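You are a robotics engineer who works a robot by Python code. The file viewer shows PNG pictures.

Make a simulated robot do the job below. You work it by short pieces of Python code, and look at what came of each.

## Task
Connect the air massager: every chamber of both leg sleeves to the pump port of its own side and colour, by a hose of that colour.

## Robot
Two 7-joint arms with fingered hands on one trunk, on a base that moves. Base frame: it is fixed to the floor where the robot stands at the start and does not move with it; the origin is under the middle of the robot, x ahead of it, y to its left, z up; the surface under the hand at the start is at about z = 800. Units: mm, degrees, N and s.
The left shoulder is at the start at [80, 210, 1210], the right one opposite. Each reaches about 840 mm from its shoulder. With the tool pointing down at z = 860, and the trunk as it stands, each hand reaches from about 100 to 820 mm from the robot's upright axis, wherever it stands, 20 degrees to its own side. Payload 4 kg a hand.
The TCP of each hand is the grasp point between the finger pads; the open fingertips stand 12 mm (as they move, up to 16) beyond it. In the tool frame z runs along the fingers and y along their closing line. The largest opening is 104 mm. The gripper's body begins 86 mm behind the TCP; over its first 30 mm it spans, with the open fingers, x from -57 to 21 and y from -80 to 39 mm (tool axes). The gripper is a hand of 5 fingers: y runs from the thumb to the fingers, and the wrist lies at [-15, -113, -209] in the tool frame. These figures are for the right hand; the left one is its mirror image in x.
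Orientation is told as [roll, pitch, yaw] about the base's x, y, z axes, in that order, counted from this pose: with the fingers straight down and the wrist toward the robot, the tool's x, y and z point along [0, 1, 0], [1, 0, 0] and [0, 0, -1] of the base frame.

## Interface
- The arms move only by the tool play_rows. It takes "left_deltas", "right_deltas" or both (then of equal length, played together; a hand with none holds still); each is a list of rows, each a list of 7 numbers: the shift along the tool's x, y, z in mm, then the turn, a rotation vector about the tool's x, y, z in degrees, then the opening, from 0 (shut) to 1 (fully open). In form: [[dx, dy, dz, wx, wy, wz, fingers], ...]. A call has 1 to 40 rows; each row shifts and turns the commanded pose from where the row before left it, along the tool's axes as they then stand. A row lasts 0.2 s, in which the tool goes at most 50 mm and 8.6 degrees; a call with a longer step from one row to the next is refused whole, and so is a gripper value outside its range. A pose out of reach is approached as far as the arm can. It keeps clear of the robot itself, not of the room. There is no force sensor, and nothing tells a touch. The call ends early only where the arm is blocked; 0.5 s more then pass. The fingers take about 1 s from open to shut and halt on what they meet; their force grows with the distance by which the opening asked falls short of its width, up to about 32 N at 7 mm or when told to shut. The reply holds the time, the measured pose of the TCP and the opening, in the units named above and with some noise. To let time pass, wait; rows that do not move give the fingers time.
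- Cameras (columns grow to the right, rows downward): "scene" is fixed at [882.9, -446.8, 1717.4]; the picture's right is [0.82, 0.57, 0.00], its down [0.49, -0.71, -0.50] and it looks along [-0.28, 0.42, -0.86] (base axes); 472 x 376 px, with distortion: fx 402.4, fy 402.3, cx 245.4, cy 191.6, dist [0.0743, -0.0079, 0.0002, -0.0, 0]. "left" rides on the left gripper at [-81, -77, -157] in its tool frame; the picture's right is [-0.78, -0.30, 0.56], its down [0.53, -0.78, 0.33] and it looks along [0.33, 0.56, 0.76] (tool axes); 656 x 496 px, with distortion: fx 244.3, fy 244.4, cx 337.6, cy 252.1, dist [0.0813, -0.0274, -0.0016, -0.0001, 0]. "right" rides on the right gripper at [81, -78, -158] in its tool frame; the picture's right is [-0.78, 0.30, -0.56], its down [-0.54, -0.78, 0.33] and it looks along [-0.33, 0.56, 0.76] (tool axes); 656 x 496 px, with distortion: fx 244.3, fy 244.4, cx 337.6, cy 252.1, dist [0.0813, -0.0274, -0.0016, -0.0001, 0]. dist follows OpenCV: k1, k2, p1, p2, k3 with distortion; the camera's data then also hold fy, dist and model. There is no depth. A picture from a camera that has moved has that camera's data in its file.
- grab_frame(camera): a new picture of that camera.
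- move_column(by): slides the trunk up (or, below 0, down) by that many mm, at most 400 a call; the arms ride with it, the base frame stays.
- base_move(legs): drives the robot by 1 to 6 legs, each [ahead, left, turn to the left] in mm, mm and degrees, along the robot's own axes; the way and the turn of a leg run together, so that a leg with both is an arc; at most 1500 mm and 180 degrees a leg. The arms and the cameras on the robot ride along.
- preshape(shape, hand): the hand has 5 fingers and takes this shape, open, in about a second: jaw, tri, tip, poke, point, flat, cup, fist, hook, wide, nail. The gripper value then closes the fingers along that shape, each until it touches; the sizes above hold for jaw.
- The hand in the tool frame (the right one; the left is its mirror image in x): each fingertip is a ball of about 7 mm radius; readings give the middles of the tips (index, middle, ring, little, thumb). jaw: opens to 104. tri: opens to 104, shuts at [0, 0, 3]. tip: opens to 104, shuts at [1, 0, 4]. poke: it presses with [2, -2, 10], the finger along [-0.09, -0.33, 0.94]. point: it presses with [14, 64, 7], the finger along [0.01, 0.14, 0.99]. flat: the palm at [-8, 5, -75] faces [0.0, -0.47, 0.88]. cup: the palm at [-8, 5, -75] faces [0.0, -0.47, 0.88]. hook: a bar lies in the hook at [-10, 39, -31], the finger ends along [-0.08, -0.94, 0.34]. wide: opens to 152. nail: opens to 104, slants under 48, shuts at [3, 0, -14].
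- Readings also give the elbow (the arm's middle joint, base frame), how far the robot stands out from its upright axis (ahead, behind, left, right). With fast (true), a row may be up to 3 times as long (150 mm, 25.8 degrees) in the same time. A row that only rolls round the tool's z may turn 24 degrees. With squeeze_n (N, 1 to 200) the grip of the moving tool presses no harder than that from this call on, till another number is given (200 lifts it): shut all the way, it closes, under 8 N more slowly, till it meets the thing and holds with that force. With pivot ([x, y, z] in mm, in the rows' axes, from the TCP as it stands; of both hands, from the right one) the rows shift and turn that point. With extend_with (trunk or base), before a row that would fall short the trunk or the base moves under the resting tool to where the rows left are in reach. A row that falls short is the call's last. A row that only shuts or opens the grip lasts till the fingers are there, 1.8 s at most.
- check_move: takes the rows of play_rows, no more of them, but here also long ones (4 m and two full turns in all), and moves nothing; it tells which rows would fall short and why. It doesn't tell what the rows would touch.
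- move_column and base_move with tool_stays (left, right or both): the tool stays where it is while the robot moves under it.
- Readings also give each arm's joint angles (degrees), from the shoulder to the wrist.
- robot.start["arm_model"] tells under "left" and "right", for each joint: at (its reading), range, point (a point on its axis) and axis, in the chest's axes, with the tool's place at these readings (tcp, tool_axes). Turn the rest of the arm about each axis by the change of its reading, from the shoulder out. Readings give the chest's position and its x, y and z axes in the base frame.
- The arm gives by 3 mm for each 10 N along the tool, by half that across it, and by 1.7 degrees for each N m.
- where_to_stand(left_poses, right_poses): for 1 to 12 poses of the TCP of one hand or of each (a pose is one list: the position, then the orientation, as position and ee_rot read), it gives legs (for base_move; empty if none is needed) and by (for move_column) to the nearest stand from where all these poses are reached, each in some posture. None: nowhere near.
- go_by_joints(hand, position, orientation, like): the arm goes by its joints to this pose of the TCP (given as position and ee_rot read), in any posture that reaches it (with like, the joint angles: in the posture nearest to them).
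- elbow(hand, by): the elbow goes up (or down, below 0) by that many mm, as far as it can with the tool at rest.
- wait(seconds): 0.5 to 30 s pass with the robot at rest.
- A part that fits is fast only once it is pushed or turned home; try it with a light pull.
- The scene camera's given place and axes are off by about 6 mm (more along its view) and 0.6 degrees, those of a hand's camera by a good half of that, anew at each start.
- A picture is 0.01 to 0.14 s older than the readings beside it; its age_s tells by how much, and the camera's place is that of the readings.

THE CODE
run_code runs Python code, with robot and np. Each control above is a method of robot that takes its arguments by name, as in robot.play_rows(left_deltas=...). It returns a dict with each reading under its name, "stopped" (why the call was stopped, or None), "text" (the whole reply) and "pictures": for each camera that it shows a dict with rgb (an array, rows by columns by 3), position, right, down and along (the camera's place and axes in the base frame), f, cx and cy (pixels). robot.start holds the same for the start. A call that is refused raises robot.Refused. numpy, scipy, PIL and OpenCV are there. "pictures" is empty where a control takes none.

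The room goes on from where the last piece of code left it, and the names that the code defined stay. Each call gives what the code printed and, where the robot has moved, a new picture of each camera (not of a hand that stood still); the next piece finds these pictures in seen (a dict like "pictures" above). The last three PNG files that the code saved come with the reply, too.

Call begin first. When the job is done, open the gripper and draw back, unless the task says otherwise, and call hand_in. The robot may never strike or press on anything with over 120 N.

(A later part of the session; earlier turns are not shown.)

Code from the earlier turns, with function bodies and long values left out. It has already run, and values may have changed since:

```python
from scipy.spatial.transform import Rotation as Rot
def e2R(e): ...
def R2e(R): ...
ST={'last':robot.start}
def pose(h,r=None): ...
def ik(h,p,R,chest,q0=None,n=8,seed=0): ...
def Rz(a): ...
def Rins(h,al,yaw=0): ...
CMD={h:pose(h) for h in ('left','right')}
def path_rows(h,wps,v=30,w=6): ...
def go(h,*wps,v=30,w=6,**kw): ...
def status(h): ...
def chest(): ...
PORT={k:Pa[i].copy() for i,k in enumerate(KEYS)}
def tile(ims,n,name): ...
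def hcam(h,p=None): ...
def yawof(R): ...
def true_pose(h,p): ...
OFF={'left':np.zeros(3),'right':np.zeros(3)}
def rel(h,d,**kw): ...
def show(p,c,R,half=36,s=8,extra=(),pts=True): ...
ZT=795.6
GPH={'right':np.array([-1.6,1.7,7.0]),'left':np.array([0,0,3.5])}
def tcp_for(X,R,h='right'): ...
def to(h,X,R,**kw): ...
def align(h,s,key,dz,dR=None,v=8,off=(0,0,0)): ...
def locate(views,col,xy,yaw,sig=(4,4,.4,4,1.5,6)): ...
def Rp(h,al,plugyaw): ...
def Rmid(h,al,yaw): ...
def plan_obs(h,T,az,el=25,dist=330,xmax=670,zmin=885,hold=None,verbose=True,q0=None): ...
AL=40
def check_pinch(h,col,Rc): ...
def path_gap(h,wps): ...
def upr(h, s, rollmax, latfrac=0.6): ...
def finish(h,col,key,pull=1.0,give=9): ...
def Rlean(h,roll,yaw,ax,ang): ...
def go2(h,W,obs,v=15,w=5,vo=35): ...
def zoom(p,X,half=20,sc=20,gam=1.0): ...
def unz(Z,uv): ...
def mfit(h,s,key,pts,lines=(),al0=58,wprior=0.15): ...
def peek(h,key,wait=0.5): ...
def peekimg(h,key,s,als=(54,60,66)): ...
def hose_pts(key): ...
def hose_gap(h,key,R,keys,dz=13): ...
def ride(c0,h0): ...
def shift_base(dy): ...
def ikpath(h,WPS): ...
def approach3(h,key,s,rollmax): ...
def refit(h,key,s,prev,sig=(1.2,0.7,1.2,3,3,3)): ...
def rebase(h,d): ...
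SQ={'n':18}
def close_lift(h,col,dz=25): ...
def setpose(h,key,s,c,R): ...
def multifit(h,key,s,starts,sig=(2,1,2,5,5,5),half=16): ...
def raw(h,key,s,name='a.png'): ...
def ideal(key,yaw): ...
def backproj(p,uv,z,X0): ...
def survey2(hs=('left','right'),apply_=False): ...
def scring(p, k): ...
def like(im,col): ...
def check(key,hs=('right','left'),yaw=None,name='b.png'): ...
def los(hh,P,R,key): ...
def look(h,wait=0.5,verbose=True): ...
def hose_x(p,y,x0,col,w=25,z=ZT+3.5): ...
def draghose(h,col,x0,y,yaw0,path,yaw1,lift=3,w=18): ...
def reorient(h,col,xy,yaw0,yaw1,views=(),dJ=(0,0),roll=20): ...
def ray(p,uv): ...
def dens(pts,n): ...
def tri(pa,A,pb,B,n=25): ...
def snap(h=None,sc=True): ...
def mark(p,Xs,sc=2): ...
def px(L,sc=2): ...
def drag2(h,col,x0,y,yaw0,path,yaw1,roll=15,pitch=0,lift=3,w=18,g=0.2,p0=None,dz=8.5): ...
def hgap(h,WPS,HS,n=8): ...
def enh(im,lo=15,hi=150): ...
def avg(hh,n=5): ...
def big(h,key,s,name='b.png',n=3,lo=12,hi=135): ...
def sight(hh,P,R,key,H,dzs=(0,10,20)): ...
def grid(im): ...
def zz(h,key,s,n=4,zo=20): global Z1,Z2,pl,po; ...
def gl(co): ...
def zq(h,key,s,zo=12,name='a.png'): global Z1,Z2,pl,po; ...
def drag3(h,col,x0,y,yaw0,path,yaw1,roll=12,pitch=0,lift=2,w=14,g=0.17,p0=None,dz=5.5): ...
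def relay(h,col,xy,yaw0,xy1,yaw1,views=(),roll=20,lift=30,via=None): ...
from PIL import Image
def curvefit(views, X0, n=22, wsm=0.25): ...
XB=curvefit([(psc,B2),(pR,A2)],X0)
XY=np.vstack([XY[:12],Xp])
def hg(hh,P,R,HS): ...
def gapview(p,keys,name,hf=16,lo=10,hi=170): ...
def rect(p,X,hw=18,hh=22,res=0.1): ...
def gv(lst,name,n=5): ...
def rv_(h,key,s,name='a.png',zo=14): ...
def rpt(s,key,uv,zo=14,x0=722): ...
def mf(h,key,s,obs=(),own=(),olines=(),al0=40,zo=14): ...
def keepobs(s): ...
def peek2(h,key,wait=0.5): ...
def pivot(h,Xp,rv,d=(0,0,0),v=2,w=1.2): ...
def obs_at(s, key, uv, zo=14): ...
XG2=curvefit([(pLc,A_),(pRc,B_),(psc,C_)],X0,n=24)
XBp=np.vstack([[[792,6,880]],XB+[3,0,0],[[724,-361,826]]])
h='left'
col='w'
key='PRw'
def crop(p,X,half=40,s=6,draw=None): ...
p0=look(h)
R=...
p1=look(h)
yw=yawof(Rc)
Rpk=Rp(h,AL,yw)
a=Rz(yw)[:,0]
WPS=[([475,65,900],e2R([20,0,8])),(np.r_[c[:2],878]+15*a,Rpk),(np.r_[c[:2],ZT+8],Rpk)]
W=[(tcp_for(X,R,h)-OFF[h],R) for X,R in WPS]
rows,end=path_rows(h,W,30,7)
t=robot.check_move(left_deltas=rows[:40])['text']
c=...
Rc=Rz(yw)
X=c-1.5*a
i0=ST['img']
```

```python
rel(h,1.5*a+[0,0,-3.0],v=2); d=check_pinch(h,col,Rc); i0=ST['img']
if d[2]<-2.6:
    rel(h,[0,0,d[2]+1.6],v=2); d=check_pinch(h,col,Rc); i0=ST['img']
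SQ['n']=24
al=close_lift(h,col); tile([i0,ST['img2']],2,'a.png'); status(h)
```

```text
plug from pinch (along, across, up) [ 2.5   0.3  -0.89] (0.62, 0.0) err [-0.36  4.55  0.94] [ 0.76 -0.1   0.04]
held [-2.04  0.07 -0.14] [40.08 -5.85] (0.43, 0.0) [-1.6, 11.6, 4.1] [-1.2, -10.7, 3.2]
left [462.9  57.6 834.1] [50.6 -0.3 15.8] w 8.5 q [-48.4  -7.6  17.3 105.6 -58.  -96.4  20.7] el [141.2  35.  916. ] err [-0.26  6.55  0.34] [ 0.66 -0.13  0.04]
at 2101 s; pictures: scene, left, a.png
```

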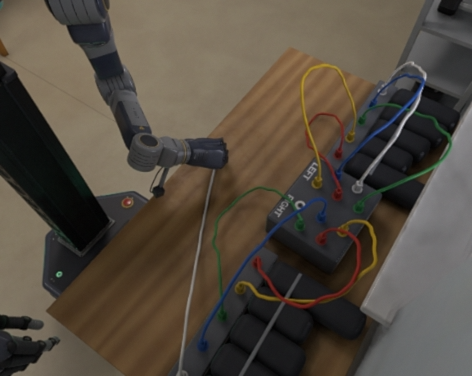

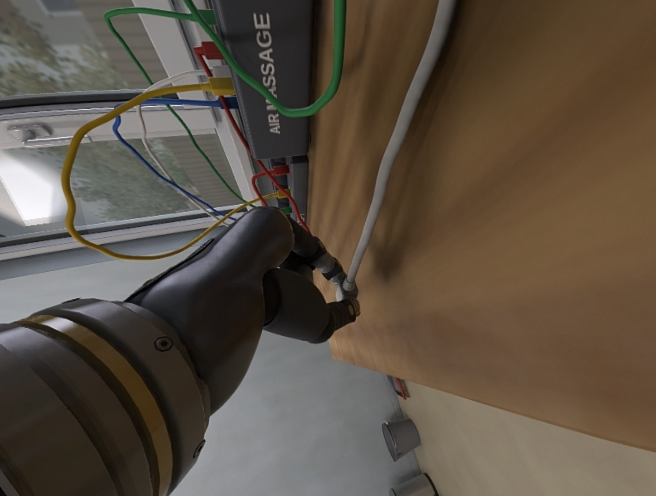

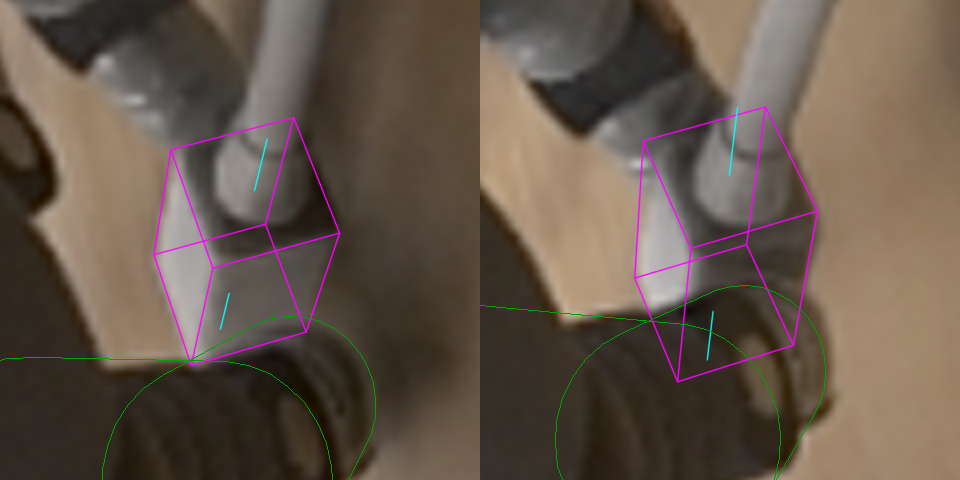

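```python
yaw=74; Rn=CMD[h][1]; off=np.array([0,4.5,-1])
WPS=[(np.array([470,45,900])-off,Rn),(np.array([520,15,1030])-off,Rmid(h,42,yaw)),(np.array([650,-10,1110])-off,Rlean(h,36,yaw,[1,0,0],35)),(np.array([722,2,1050])-off,Rins(h,40,yaw)),(np.array([734,10,965])-off,Rins(h,42,yaw))]
print(ikpath(h,WPS)); print(hgap(h,[(X+off,R) for X,R in WPS],[XBp,XY,XG2]))
W=[(tcp_for(X,R,h),R) for X,R in WPS]; print(path_gap(h,W))
rows,end=path_rows(h,W,30,8); t=robot.check_move(left_deltas=rows[:40])['text']; print(len(rows),t[:200])
Rh=Rins(h,42,yaw); Ph=tcp_for(PORT[key]+[0,0,42],Rh,h)
XH=np.array([[736,5,940],[735,-40,960],[730,-130,990],[728,-250,1000],[727,-370,960],[727,-431,860]])
for az in (-135,-145,-155):
    Po,Ro=plan_obs('right',PORT[key]+[0,0,15],az,20,330,655,930,hold=(Ph,Rh),q0=[28,7,-8,109,27,-49,-46]); print('   ',hg('right',Po,Ro,[XG2,XBp,XH]),sight('right',Po,Ro,key,XG2))
```

```text
[470.   40.5 901. ] [ -43.    1.   11.  113.  -62. -104.    7.] 0.0 11.2
[ 520.    10.5 1031. ] [ -26.  -15.  -11.  108. -118.  -77.   79.] 0.0 37.6
[ 650.   -14.5 1111. ] [-51.  41.  30. 104. -83. -80.  56.] 0.0 34.9
[ 722.    -2.5 1051. ] [-48.  56.  56.  97. -59. -70.  59.] 0.0 44.6
[734.    5.5 966. ] [-50.  45.  62.  93. -52. -59.  68.] 0.0 54.1
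True
[[262. 179.  89.]
 [259. 154. 138.]
 [141. 104. 176.]
 [ 68.  42. 133.]
 [ 58.  19.  50.]]
(255, 854)
28 every row is in reach
left fingertips at the last pose, as now bent (base frame): [[739.0, 21.0, 968.0], [686.0, 21.0, 1008.0], [671.0, 23.0, 1002.0], [659.0, 26.0, 997.0], [731.0, -1.0, 968.0]]
obs right [ 625. -145.  948.] [ 57. -30.  -6.] q [ -0.   5. -24.  95.  43. -19.   7.] cost 2.8 dist 372 az -138 el 22 gap 64 low 929
    [35, 117, 79] [6.3, 1.9, 9.3]
obs right [ 624. -139.  948.] [ 53. -30.  -3.] q [ -4.   6. -22.  96.  31. -22.  16.] cost 3.2 dist 367 az -140 el 24 gap 59 low 929
    [40, 119, 77] [5.3, 2.4, 10.0]
obs right [ 618. -148.  950.] [ 34. -32.  12.] q [  4.  10. -30. 101.  26. -36.   9.] cost 7.9 dist 372 az -141 el 25 gap 58 low 930
    [60, 114, 75] [4.4, 3.1, 10.6]
at 2101 s; pictures: scene
```

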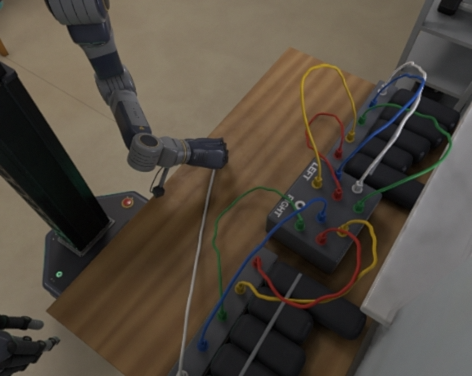

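```python
import inspect
print(status() if 'status' in globals() else None)
for w in W: print(np.round(w[0],1))
print(h,col,key)
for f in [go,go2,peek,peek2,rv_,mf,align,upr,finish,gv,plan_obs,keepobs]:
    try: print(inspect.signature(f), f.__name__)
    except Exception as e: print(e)
```

```text
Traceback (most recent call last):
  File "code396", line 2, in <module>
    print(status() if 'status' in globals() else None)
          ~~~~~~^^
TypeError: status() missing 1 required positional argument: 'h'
at 2101 s; pictures: none, as the robot has not moved
```

```python
status('left'); status('right')
for w in W: print(np.round(w[0],1))
print(h,col,key)
```

```text
left [462.9  57.6 834.1] [50.6 -0.3 15.8] w 8.5 q [-48.4  -7.6  17.3 105.6 -58.  -96.4  20.7] el [141.2  35.  916. ] err [-0.26  6.55  0.34] [ 0.66 -0.13  0.04]
right [ 531.7 -503.3 1019.3] [ 30.  -10.4  -4. ] w 28.6 q [ 63.4  22.8 -22.1 119.7  57.5 -98.9   3.7] el [ 229.7 -519.6  927.4] err [-0.43  3.35 -0.7 ] [-0.03 -0.4   0.82]
[470.5  36.5 903.6]
[ 517.2    6.6 1031.2]
[ 647.6  -16.8 1114.4]
[ 719.4   -2.4 1055. ]
[731.2   5.7 969.9]
left w PRw
at 2101 s; pictures: none, as the robot has not moved
```

```python
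r=go(h,*W[:3],v=22,w=6)
status(h)
```

```text
left [ 649.2  -12.9 1114.7] [-25.  -34.1  70.6] w 7.0 q [-50.3  40.5  28.8 104.1 -82.1 -80.2  56.2] el [ 296.  -148.   972.2] err [1.55 3.94 0.27] [ 0.62 -0.15 -0.07]
at 2107 s; pictures: scene, left
```

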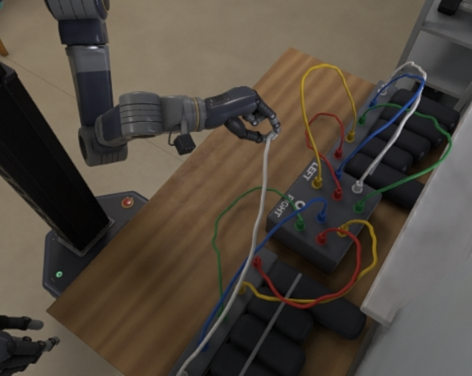

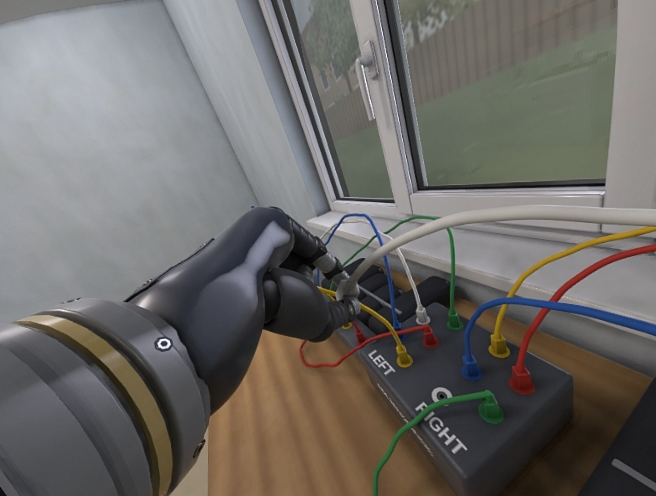

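```python
off=np.array([0,4.5,-1.]); Rh=Rins(h,42,74); Ph=W[-1][0]+off
print(Ph, Ph+Rh@GPH[h]-PORT['PRw'], R2e(Rh), R2e(W[-1][1]))
p=look(h); P,Rt=true_pose(h,p)
i1,Z=zoom(p,P+Rt@GPH[h],30,15); Image.fromarray(i1).save('a.png')
OB=[plan_obs('right',PORT['PRw']+[0,0,15],az,20,330,655,930,hold=(Ph,Rh),q0=[28,7,-8,109,27,-49,-46]) for az in (-135,-145,-155)]
pr=hcam('right'); Image.fromarray(pr['rgb']).resize((1312,992),Image.LANCZOS).save('b.png')
ps=robot.grab_frame(camera='scene')['pictures']['scene']; Image.fromarray(ps['rgb']).resize((1416,1128),Image.LANCZOS).save('c.png')
```

```text
[731.24  10.17 968.89] [-2.29  1.4  84.4 ] [-42.   0.  74.] [-42.   0.  74.]
pnp left PLw~ PLg~ PLr~ PLy~ PRy~ PRr~ PRb~ PRg~ PRw~ shift [-1.   -1.84  0.06] rot [-0.11  0.08  0.04] rms 0.05
left true tcp [ 648.47  -16.92 1113.91] [-24.86 -34.17  70.37] off [ 0.83 -0.08 -0.53]
obs right [ 637. -221.  954.] [-18. -43.  49.] q [ 10.   4. -26. 105.  36. -32. -46.] cost 4.7 dist 392 az -138 el 14 gap 59 low 931
obs right [ 637. -226.  954.] [-27. -36.  56.] q [  9.   6. -28. 107.  25. -38. -43.] cost 6.2 dist 392 az -138 el 14 gap 57 low 932
obs right [ 637. -237.  951.] [-23. -38.  48.] q [  9.   4. -27. 107.  21. -35. -36.] cost 13.6 dist 392 az -138 el 14 gap 56 low 930
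at 2108 s; pictures: scene, a.png, b.png, c.png
```

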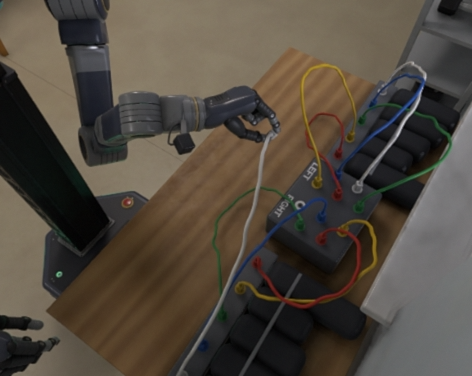

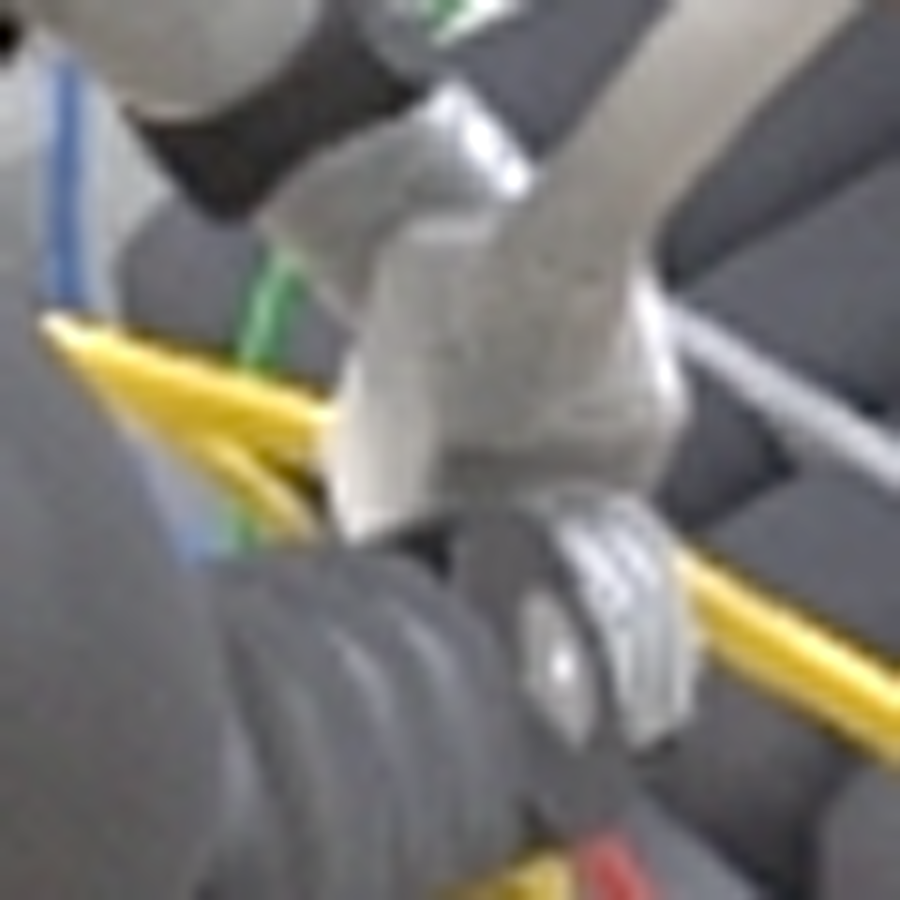

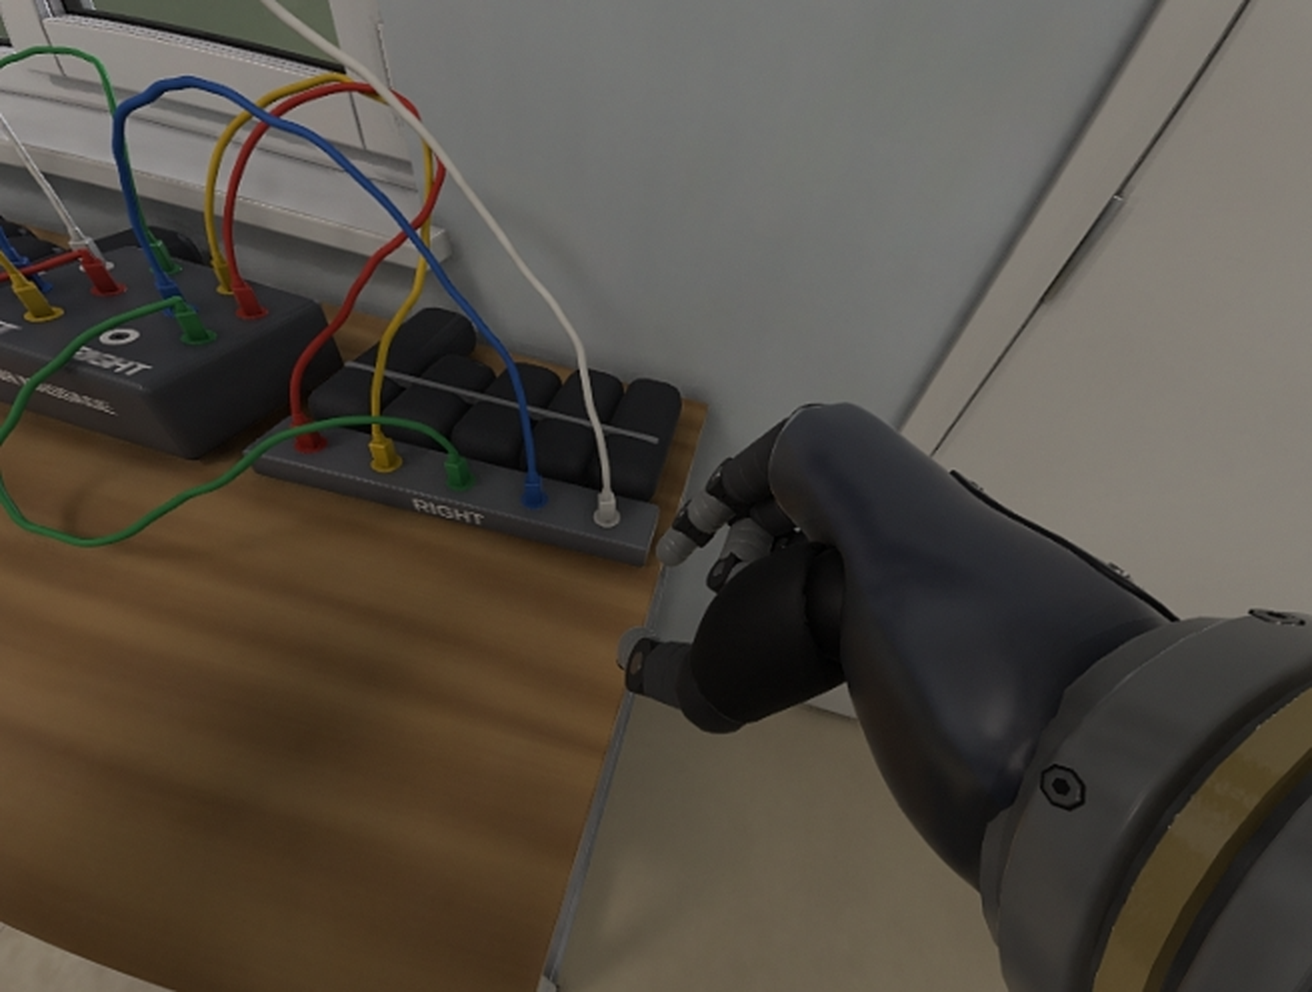

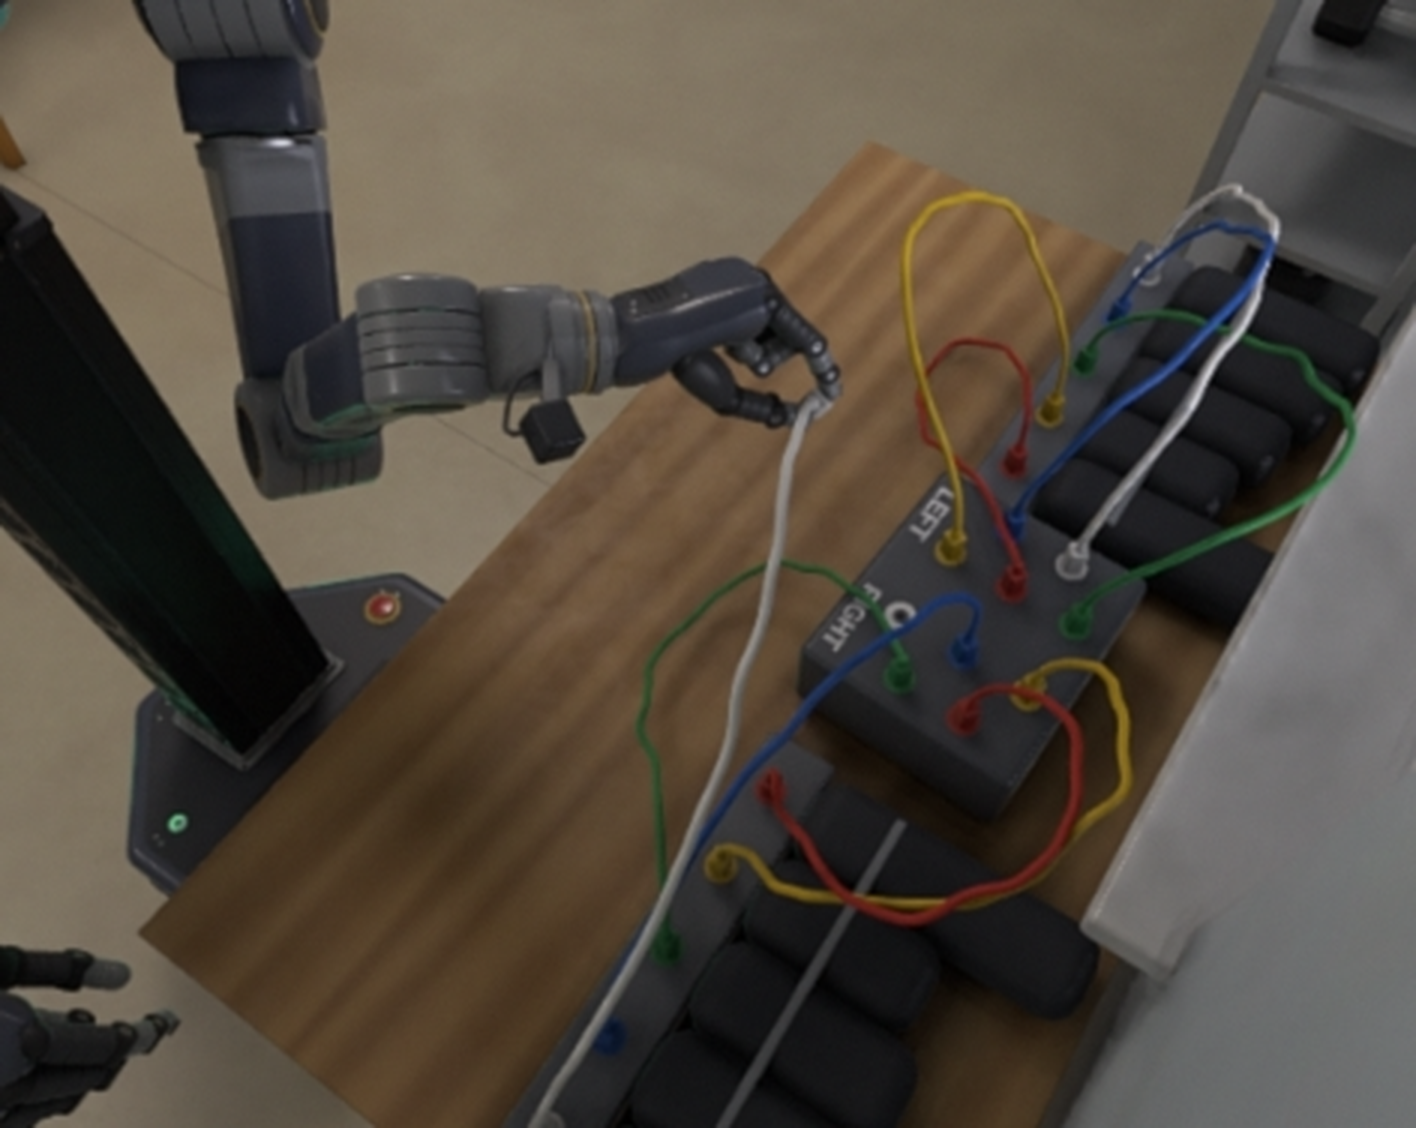

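```python
r=go(h,*W[3:],v=18,w=5)
status(h)
OB=[plan_obs('right',PORT['PRw']+[0,0,15],az,20,330,655,930,hold=(Ph-[0,0,42],Rh),q0=[28,7,-8,109,27,-49,-46]) for az in (-135,-145,-155)]
for P_,R_ in OB: print(hg('right',P_,R_,[XG2,XB,XY]), sight('right',P_,R_,'PRw',XG2))
pr=hcam('right'); Image.fromarray(pr['rgb']).resize((1312,992),Image.LANCZOS).save('b.png')
ps=robot.grab_frame(camera='scene')['pictures']['scene']; Image.fromarray(ps['rgb']).resize((1416,1128),Image.LANCZOS).save('c.png')
p=look(h,wait=0); Image.fromarray(p['rgb']).resize((1312,992),Image.LANCZOS).save('a.png')
```

```text
left [730.9   9.4 972. ] [-41.5  -0.7  74. ] w 8.4 q [-42.9  38.3  49.2  93.5 -47.4 -65.1  72.8] el [ 305.1 -137.9  966.2] err [-0.34  3.73  2.11] [0.81 0.29 0.  ]
obs right [ 624. -150.  947.] [ 59. -28.  -6.] q [  1.   5. -25.  95.  47. -20.   5.] cost 2.9 dist 376 az -137 el 23 gap 60 low 929
obs right [ 633. -218.  953.] [  4. -44.  28.] q [  9.   3. -27. 106.  25. -30. -20.] cost 4.4 dist 389 az -139 el 18 gap 58 low 930
obs right [ 633. -241.  952.] [ -6. -40.  30.] q [  8.   3. -28. 109.   9. -35. -12.] cost 11.2 dist 390 az -139 el 18 gap 57 low 930
[33, 112, 237] [6.6, 1.7, 9.0]
[45, 88, 294] [8.5, 0.6, 7.7]
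[53, 87, 316] [8.5, 0.6, 7.7]
pnp left PLw~ PLr~ PRy~ PRr~ PRb~ PRg~ shift [-1.23 -0.73 -0.24] rot [-0.09 -0.06  0.07] rms 0.08
left true tcp [730.83   8.63 971.37] [-41.37  -0.63  74.01] off [-0.41  2.96  1.48]
at 2112 s; pictures: scene, left, b.png, c.png, a.png
```

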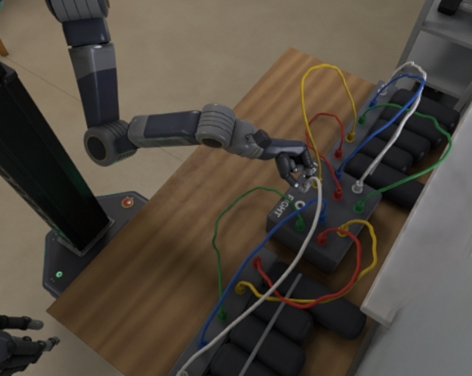

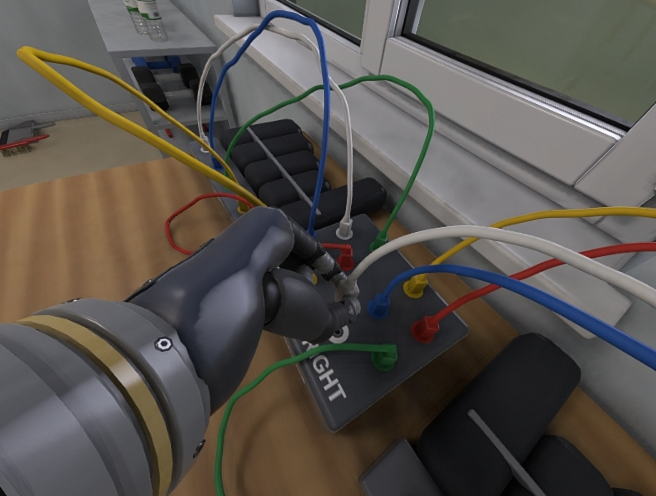

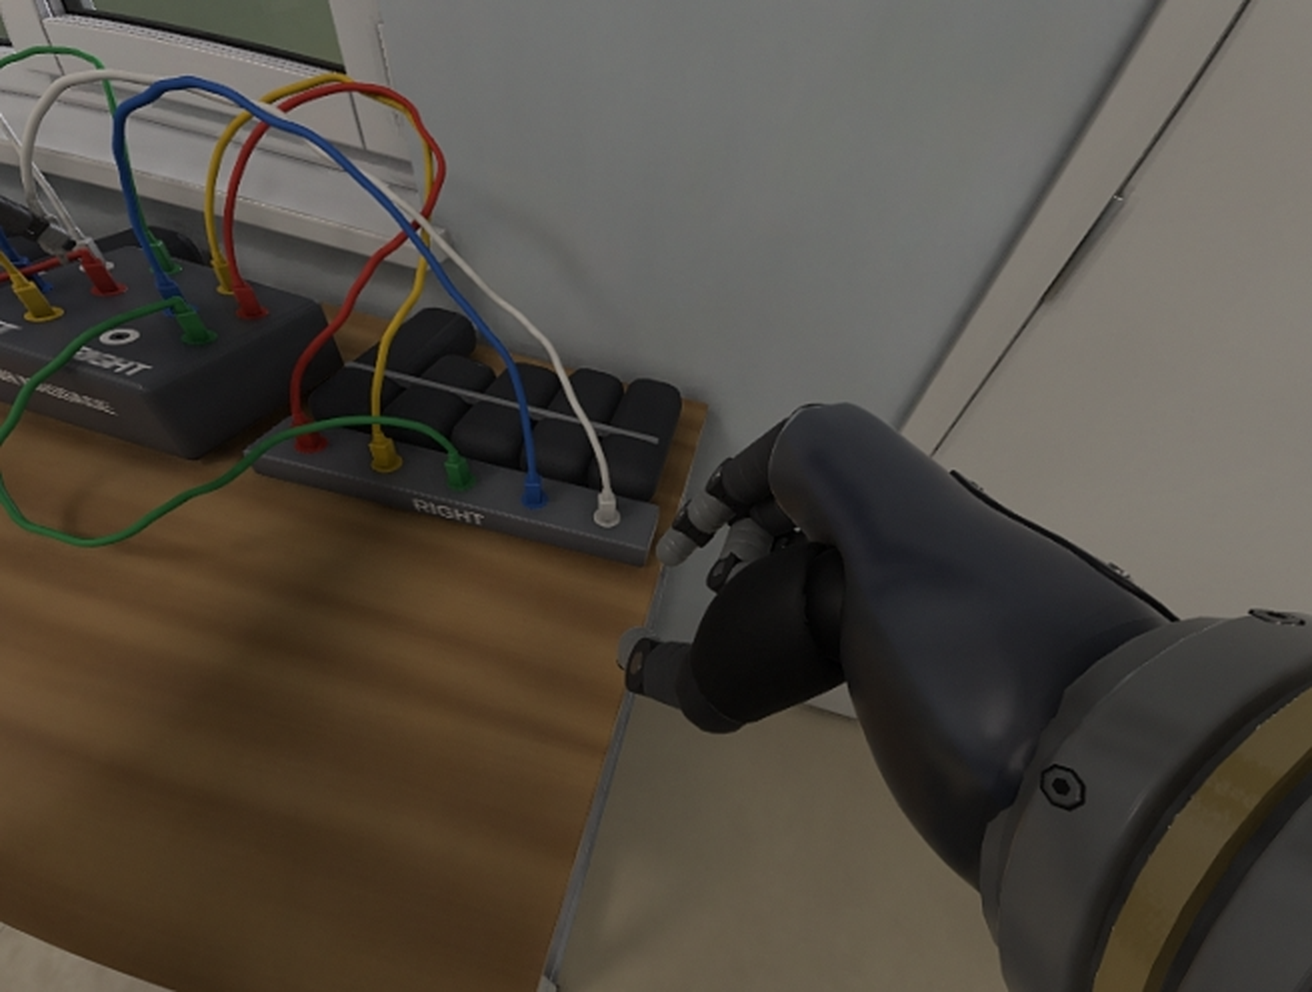

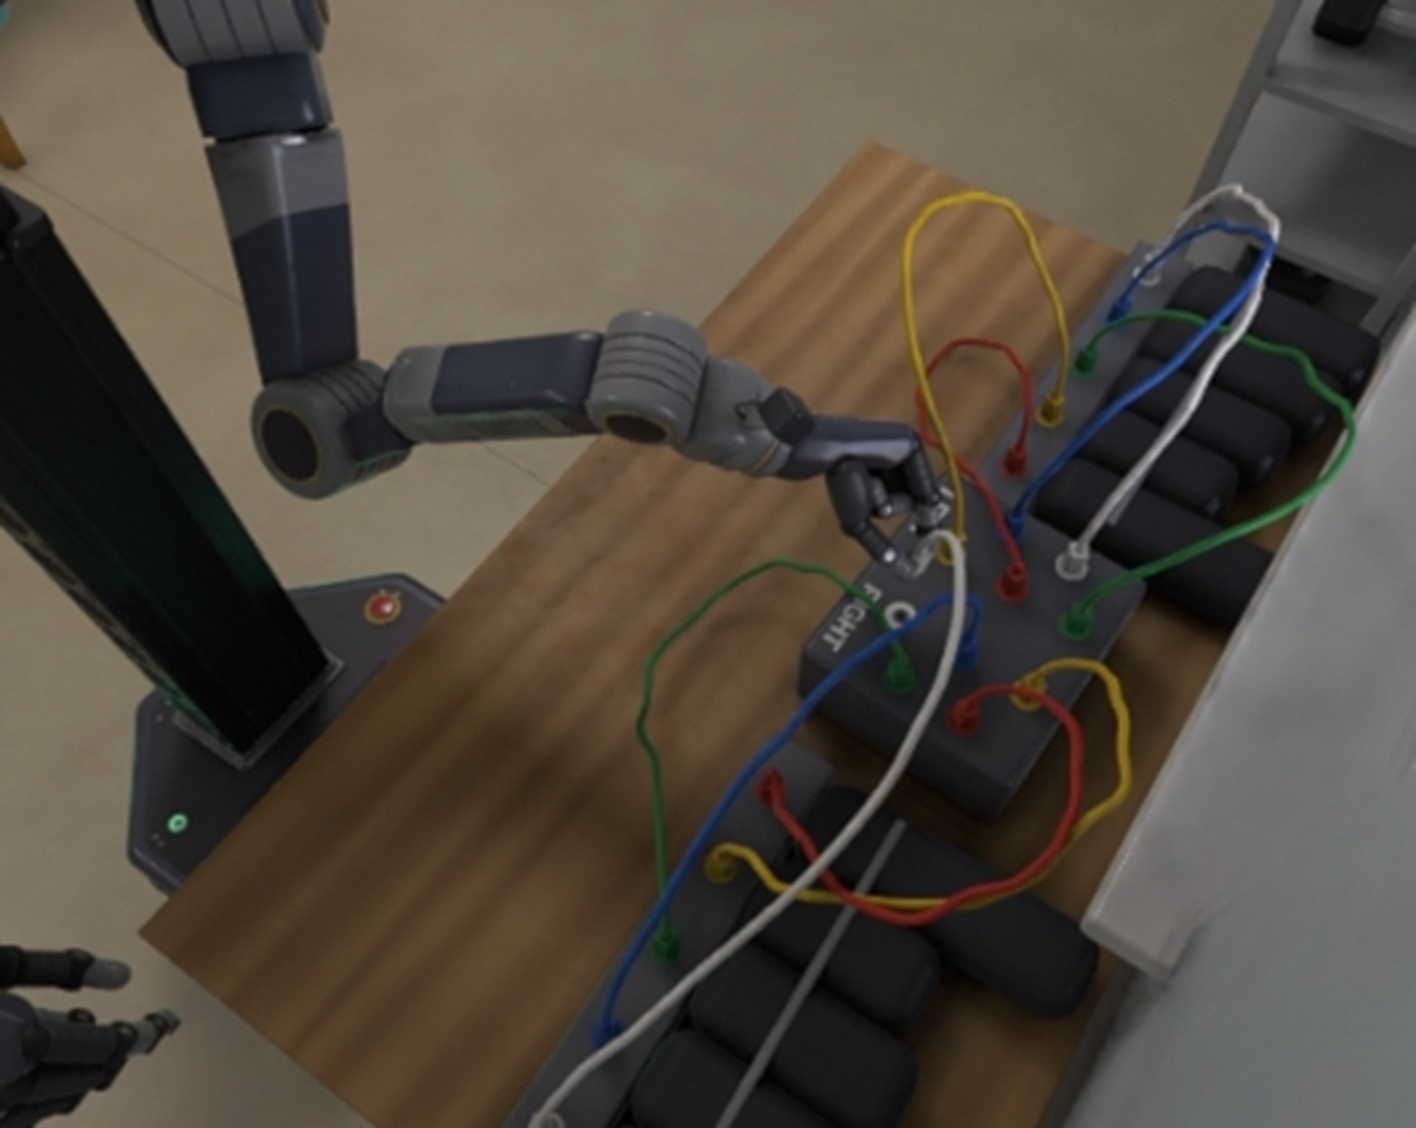

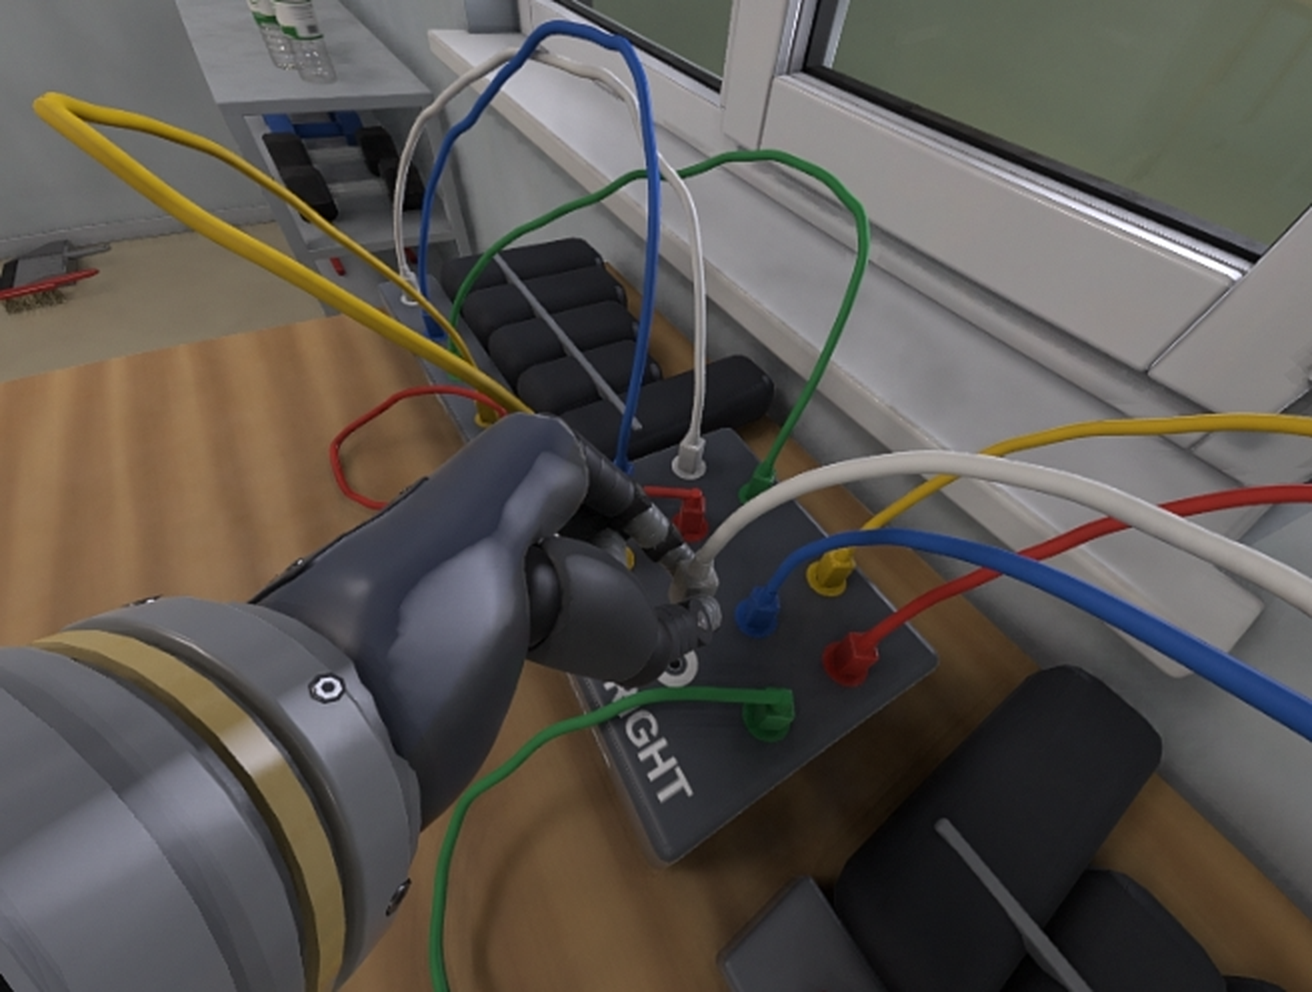

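```python
Po,Ro=OB[0]
mid=(np.array([560,-300,1000.]),Rot.from_matrix(CMD['right'][1]).as_matrix()@Rot.from_rotvec(0.6*Rot.from_matrix(CMD['right'][1].T@Ro).as_rotvec()).as_matrix())
WO=[mid,(Po+[-15,-10,25],Ro),(Po,Ro)]
p_,R_=CMD['right']
for P1,R1 in WO:
    rv=Rot.from_matrix(R_.T@R1).as_rotvec(); G=[]
    for s_ in np.linspace(0,1,6)[1:]:
        G.append(hg('right',p_+(P1-p_)*s_,R_@Rot.from_rotvec(rv*s_).as_matrix(),[XG2,XB]))
    print(np.min(G,0)); p_,R_=P1,R1
rows,_=path_rows('right',WO,35,7); print(len(rows)); print(robot.check_move(right_deltas=[list(map(float,r_)) for r_ in rows])['text'][:400])
```

```text
[147 146]
[ 64 115]
[ 33 112]
12
every row is in reach
right fingertips at the last pose, as now bent (base frame): [[639.0, -143.0, 954.0], [603.0, -188.0, 960.0], [604.0, -205.0, 950.0], [605.0, -216.0, 943.0], [600.0, -142.0, 935.0]]
at 2112 s; pictures: scene
```

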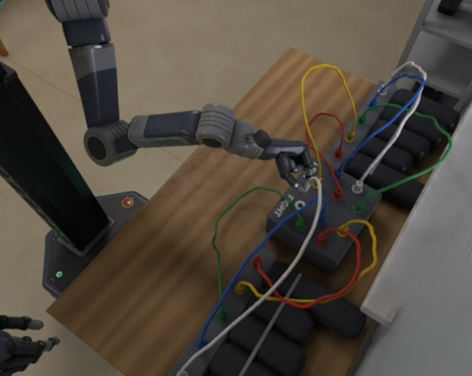

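```python
print(path_gap('right',WO))
Pt=PORT['PRw']+[0,0,42]-Rh@GPH[h]
off=np.array([-0.3,4.0,0.5])
go2(h,[(Pt-off,Rh)],WO)
status(h); status('right')
s=peek(h,key); rv_(h,key,s,zo=22)
Image.fromarray(s['po']['rgb']).resize((1312,992),Image.LANCZOS).save('b.png')
```

```text
(60, 930)
left [735.1  10.9 927.7] [-41.5  -0.6  74. ] w 8.2 q [-43.6  33.7  50.5  89.6 -46.6 -59.8  78.2] el [ 288.9 -127.3  953.8] err [1.27 6.13 1.71] [0.71 0.32 0.  ]
right [ 619.2 -143.7  944.6] [ 58.3 -28.4  -4.7] w 28.6 q [ 27.7   4.9 -52.9  96.   45.9 -18.2   7.1] el [ 193.  -447.7  912.3] err [-4.87  6.26 -2.82] [-0.24 -0.47  0.84]
pinch-port [ 0.32  0.56 43.37] give [0.53 2.28 4.98] index [-1.2, 12.5, 4.0] thumb [-0.1, -11.6, 3.2] e [-41.37  -0.67  74.03]
obs right dir [ 0.67 -0.75  0.  ] el 21 (14.3 px/mm)
at 2116 s; pictures: scene, right, left, a.png, b.png
```

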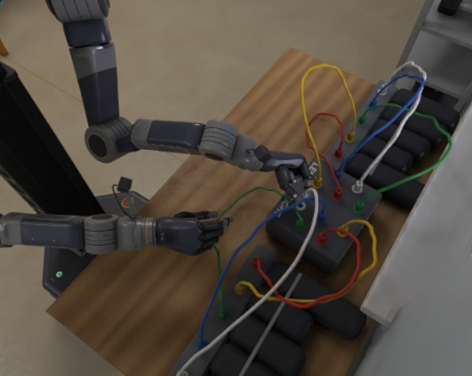

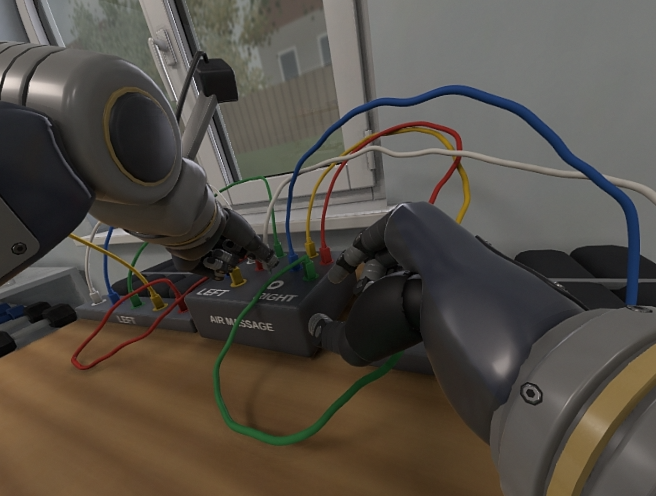

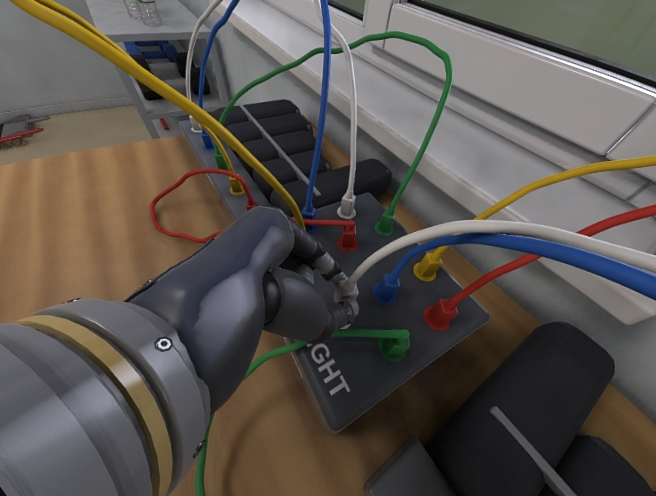

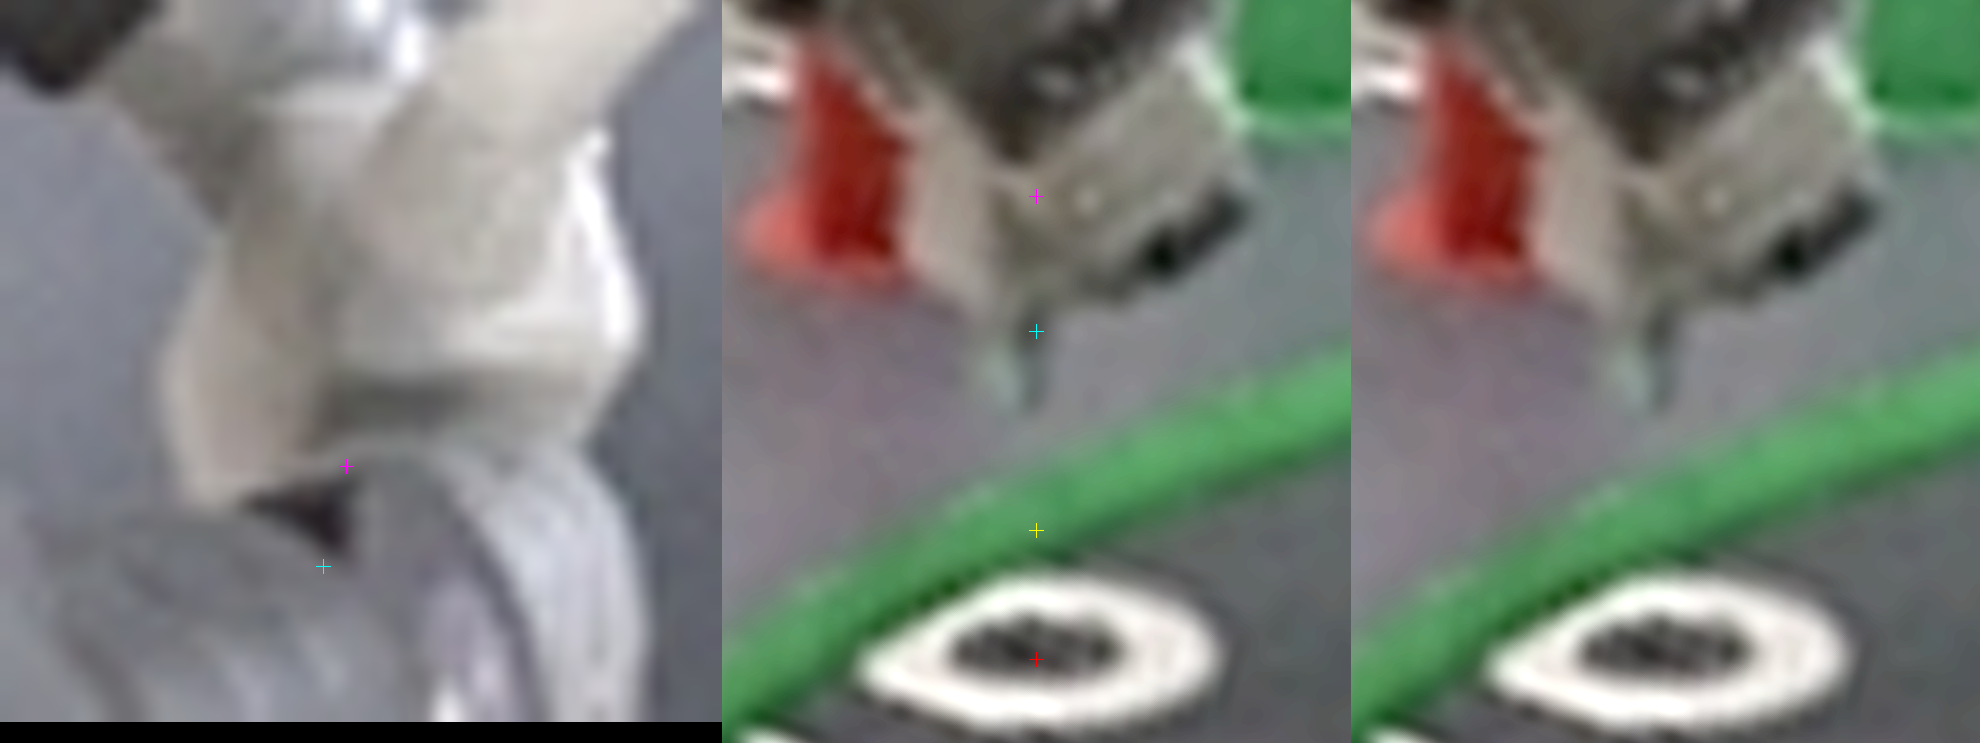

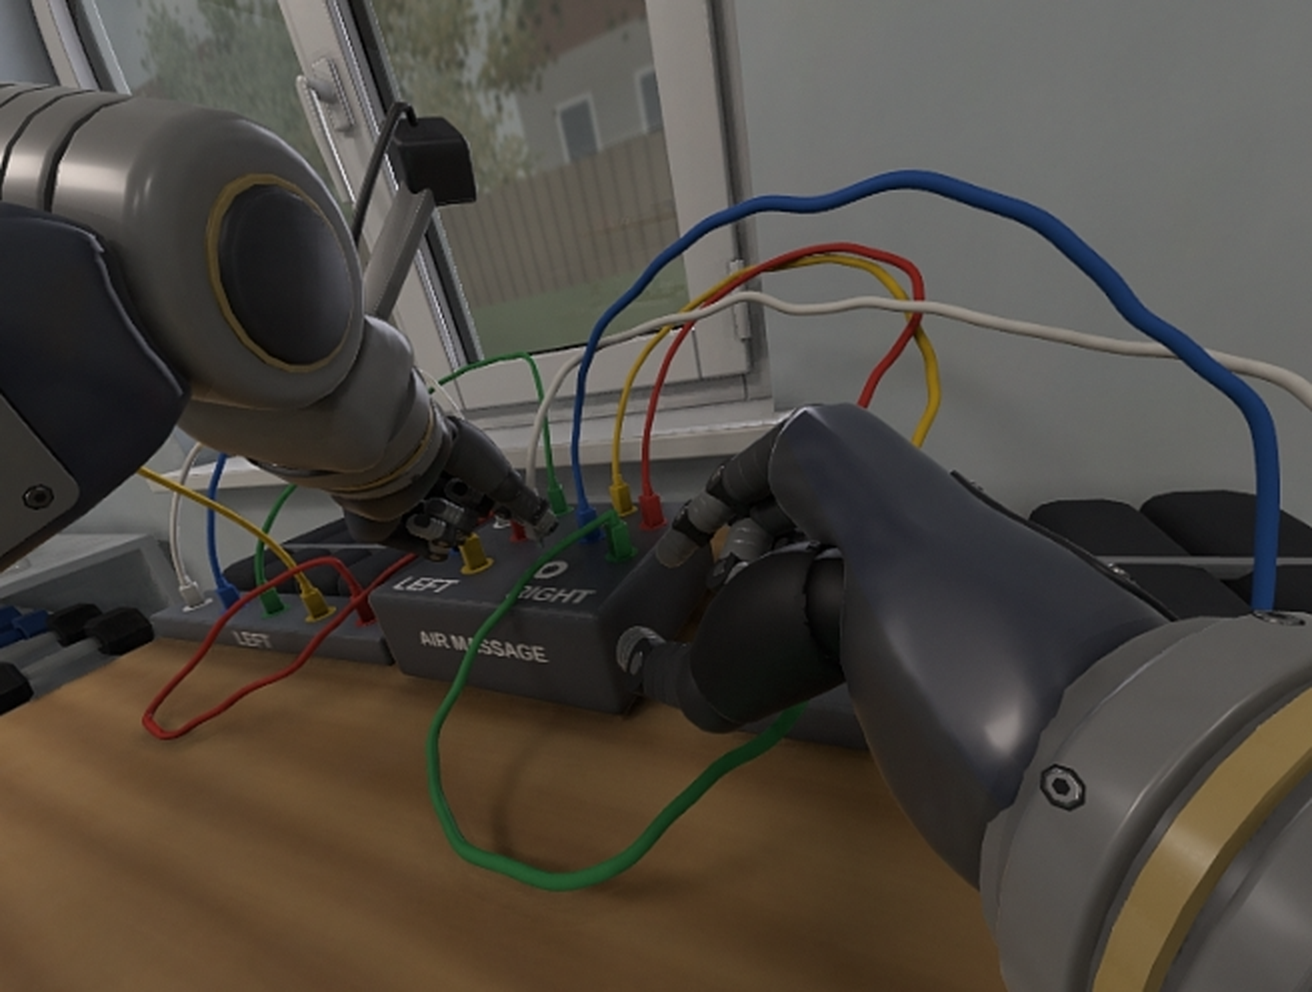

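```python
s=mf(h,key,s,obs=[((22.5,0,0),(1013,412)),((12.5,6,-6),(906,268)),((12.5,-6,-6),(985,308))],own=[((-12.5,6,-6),(255,100)),((-12.5,-6,-6),(318,378)),((12.5,-6,-6),(200,505)),((12.5,6,-6),(160,368))],al0=44,zo=22)
keepobs(s)
rv_(h,key,s,zo=22)
```

```text
manual fit: centre [ 1.86  2.06 40.35] axis [-0.04  0.08 -1.  ] tip [ 0.84  3.81 17.74] in hand [1.81 2.43 7.68] [45.06  2.89] res [-0.9 -0.  -0.6 -1.2 -0.6  1.   0.2  0.8 -0.3 -0.9  1.4 11.2  0.4 -0.2]
obs right dir [ 0.67 -0.75  0.  ] el 21 (14.3 px/mm)
at 2116 s; pictures: a.png
```

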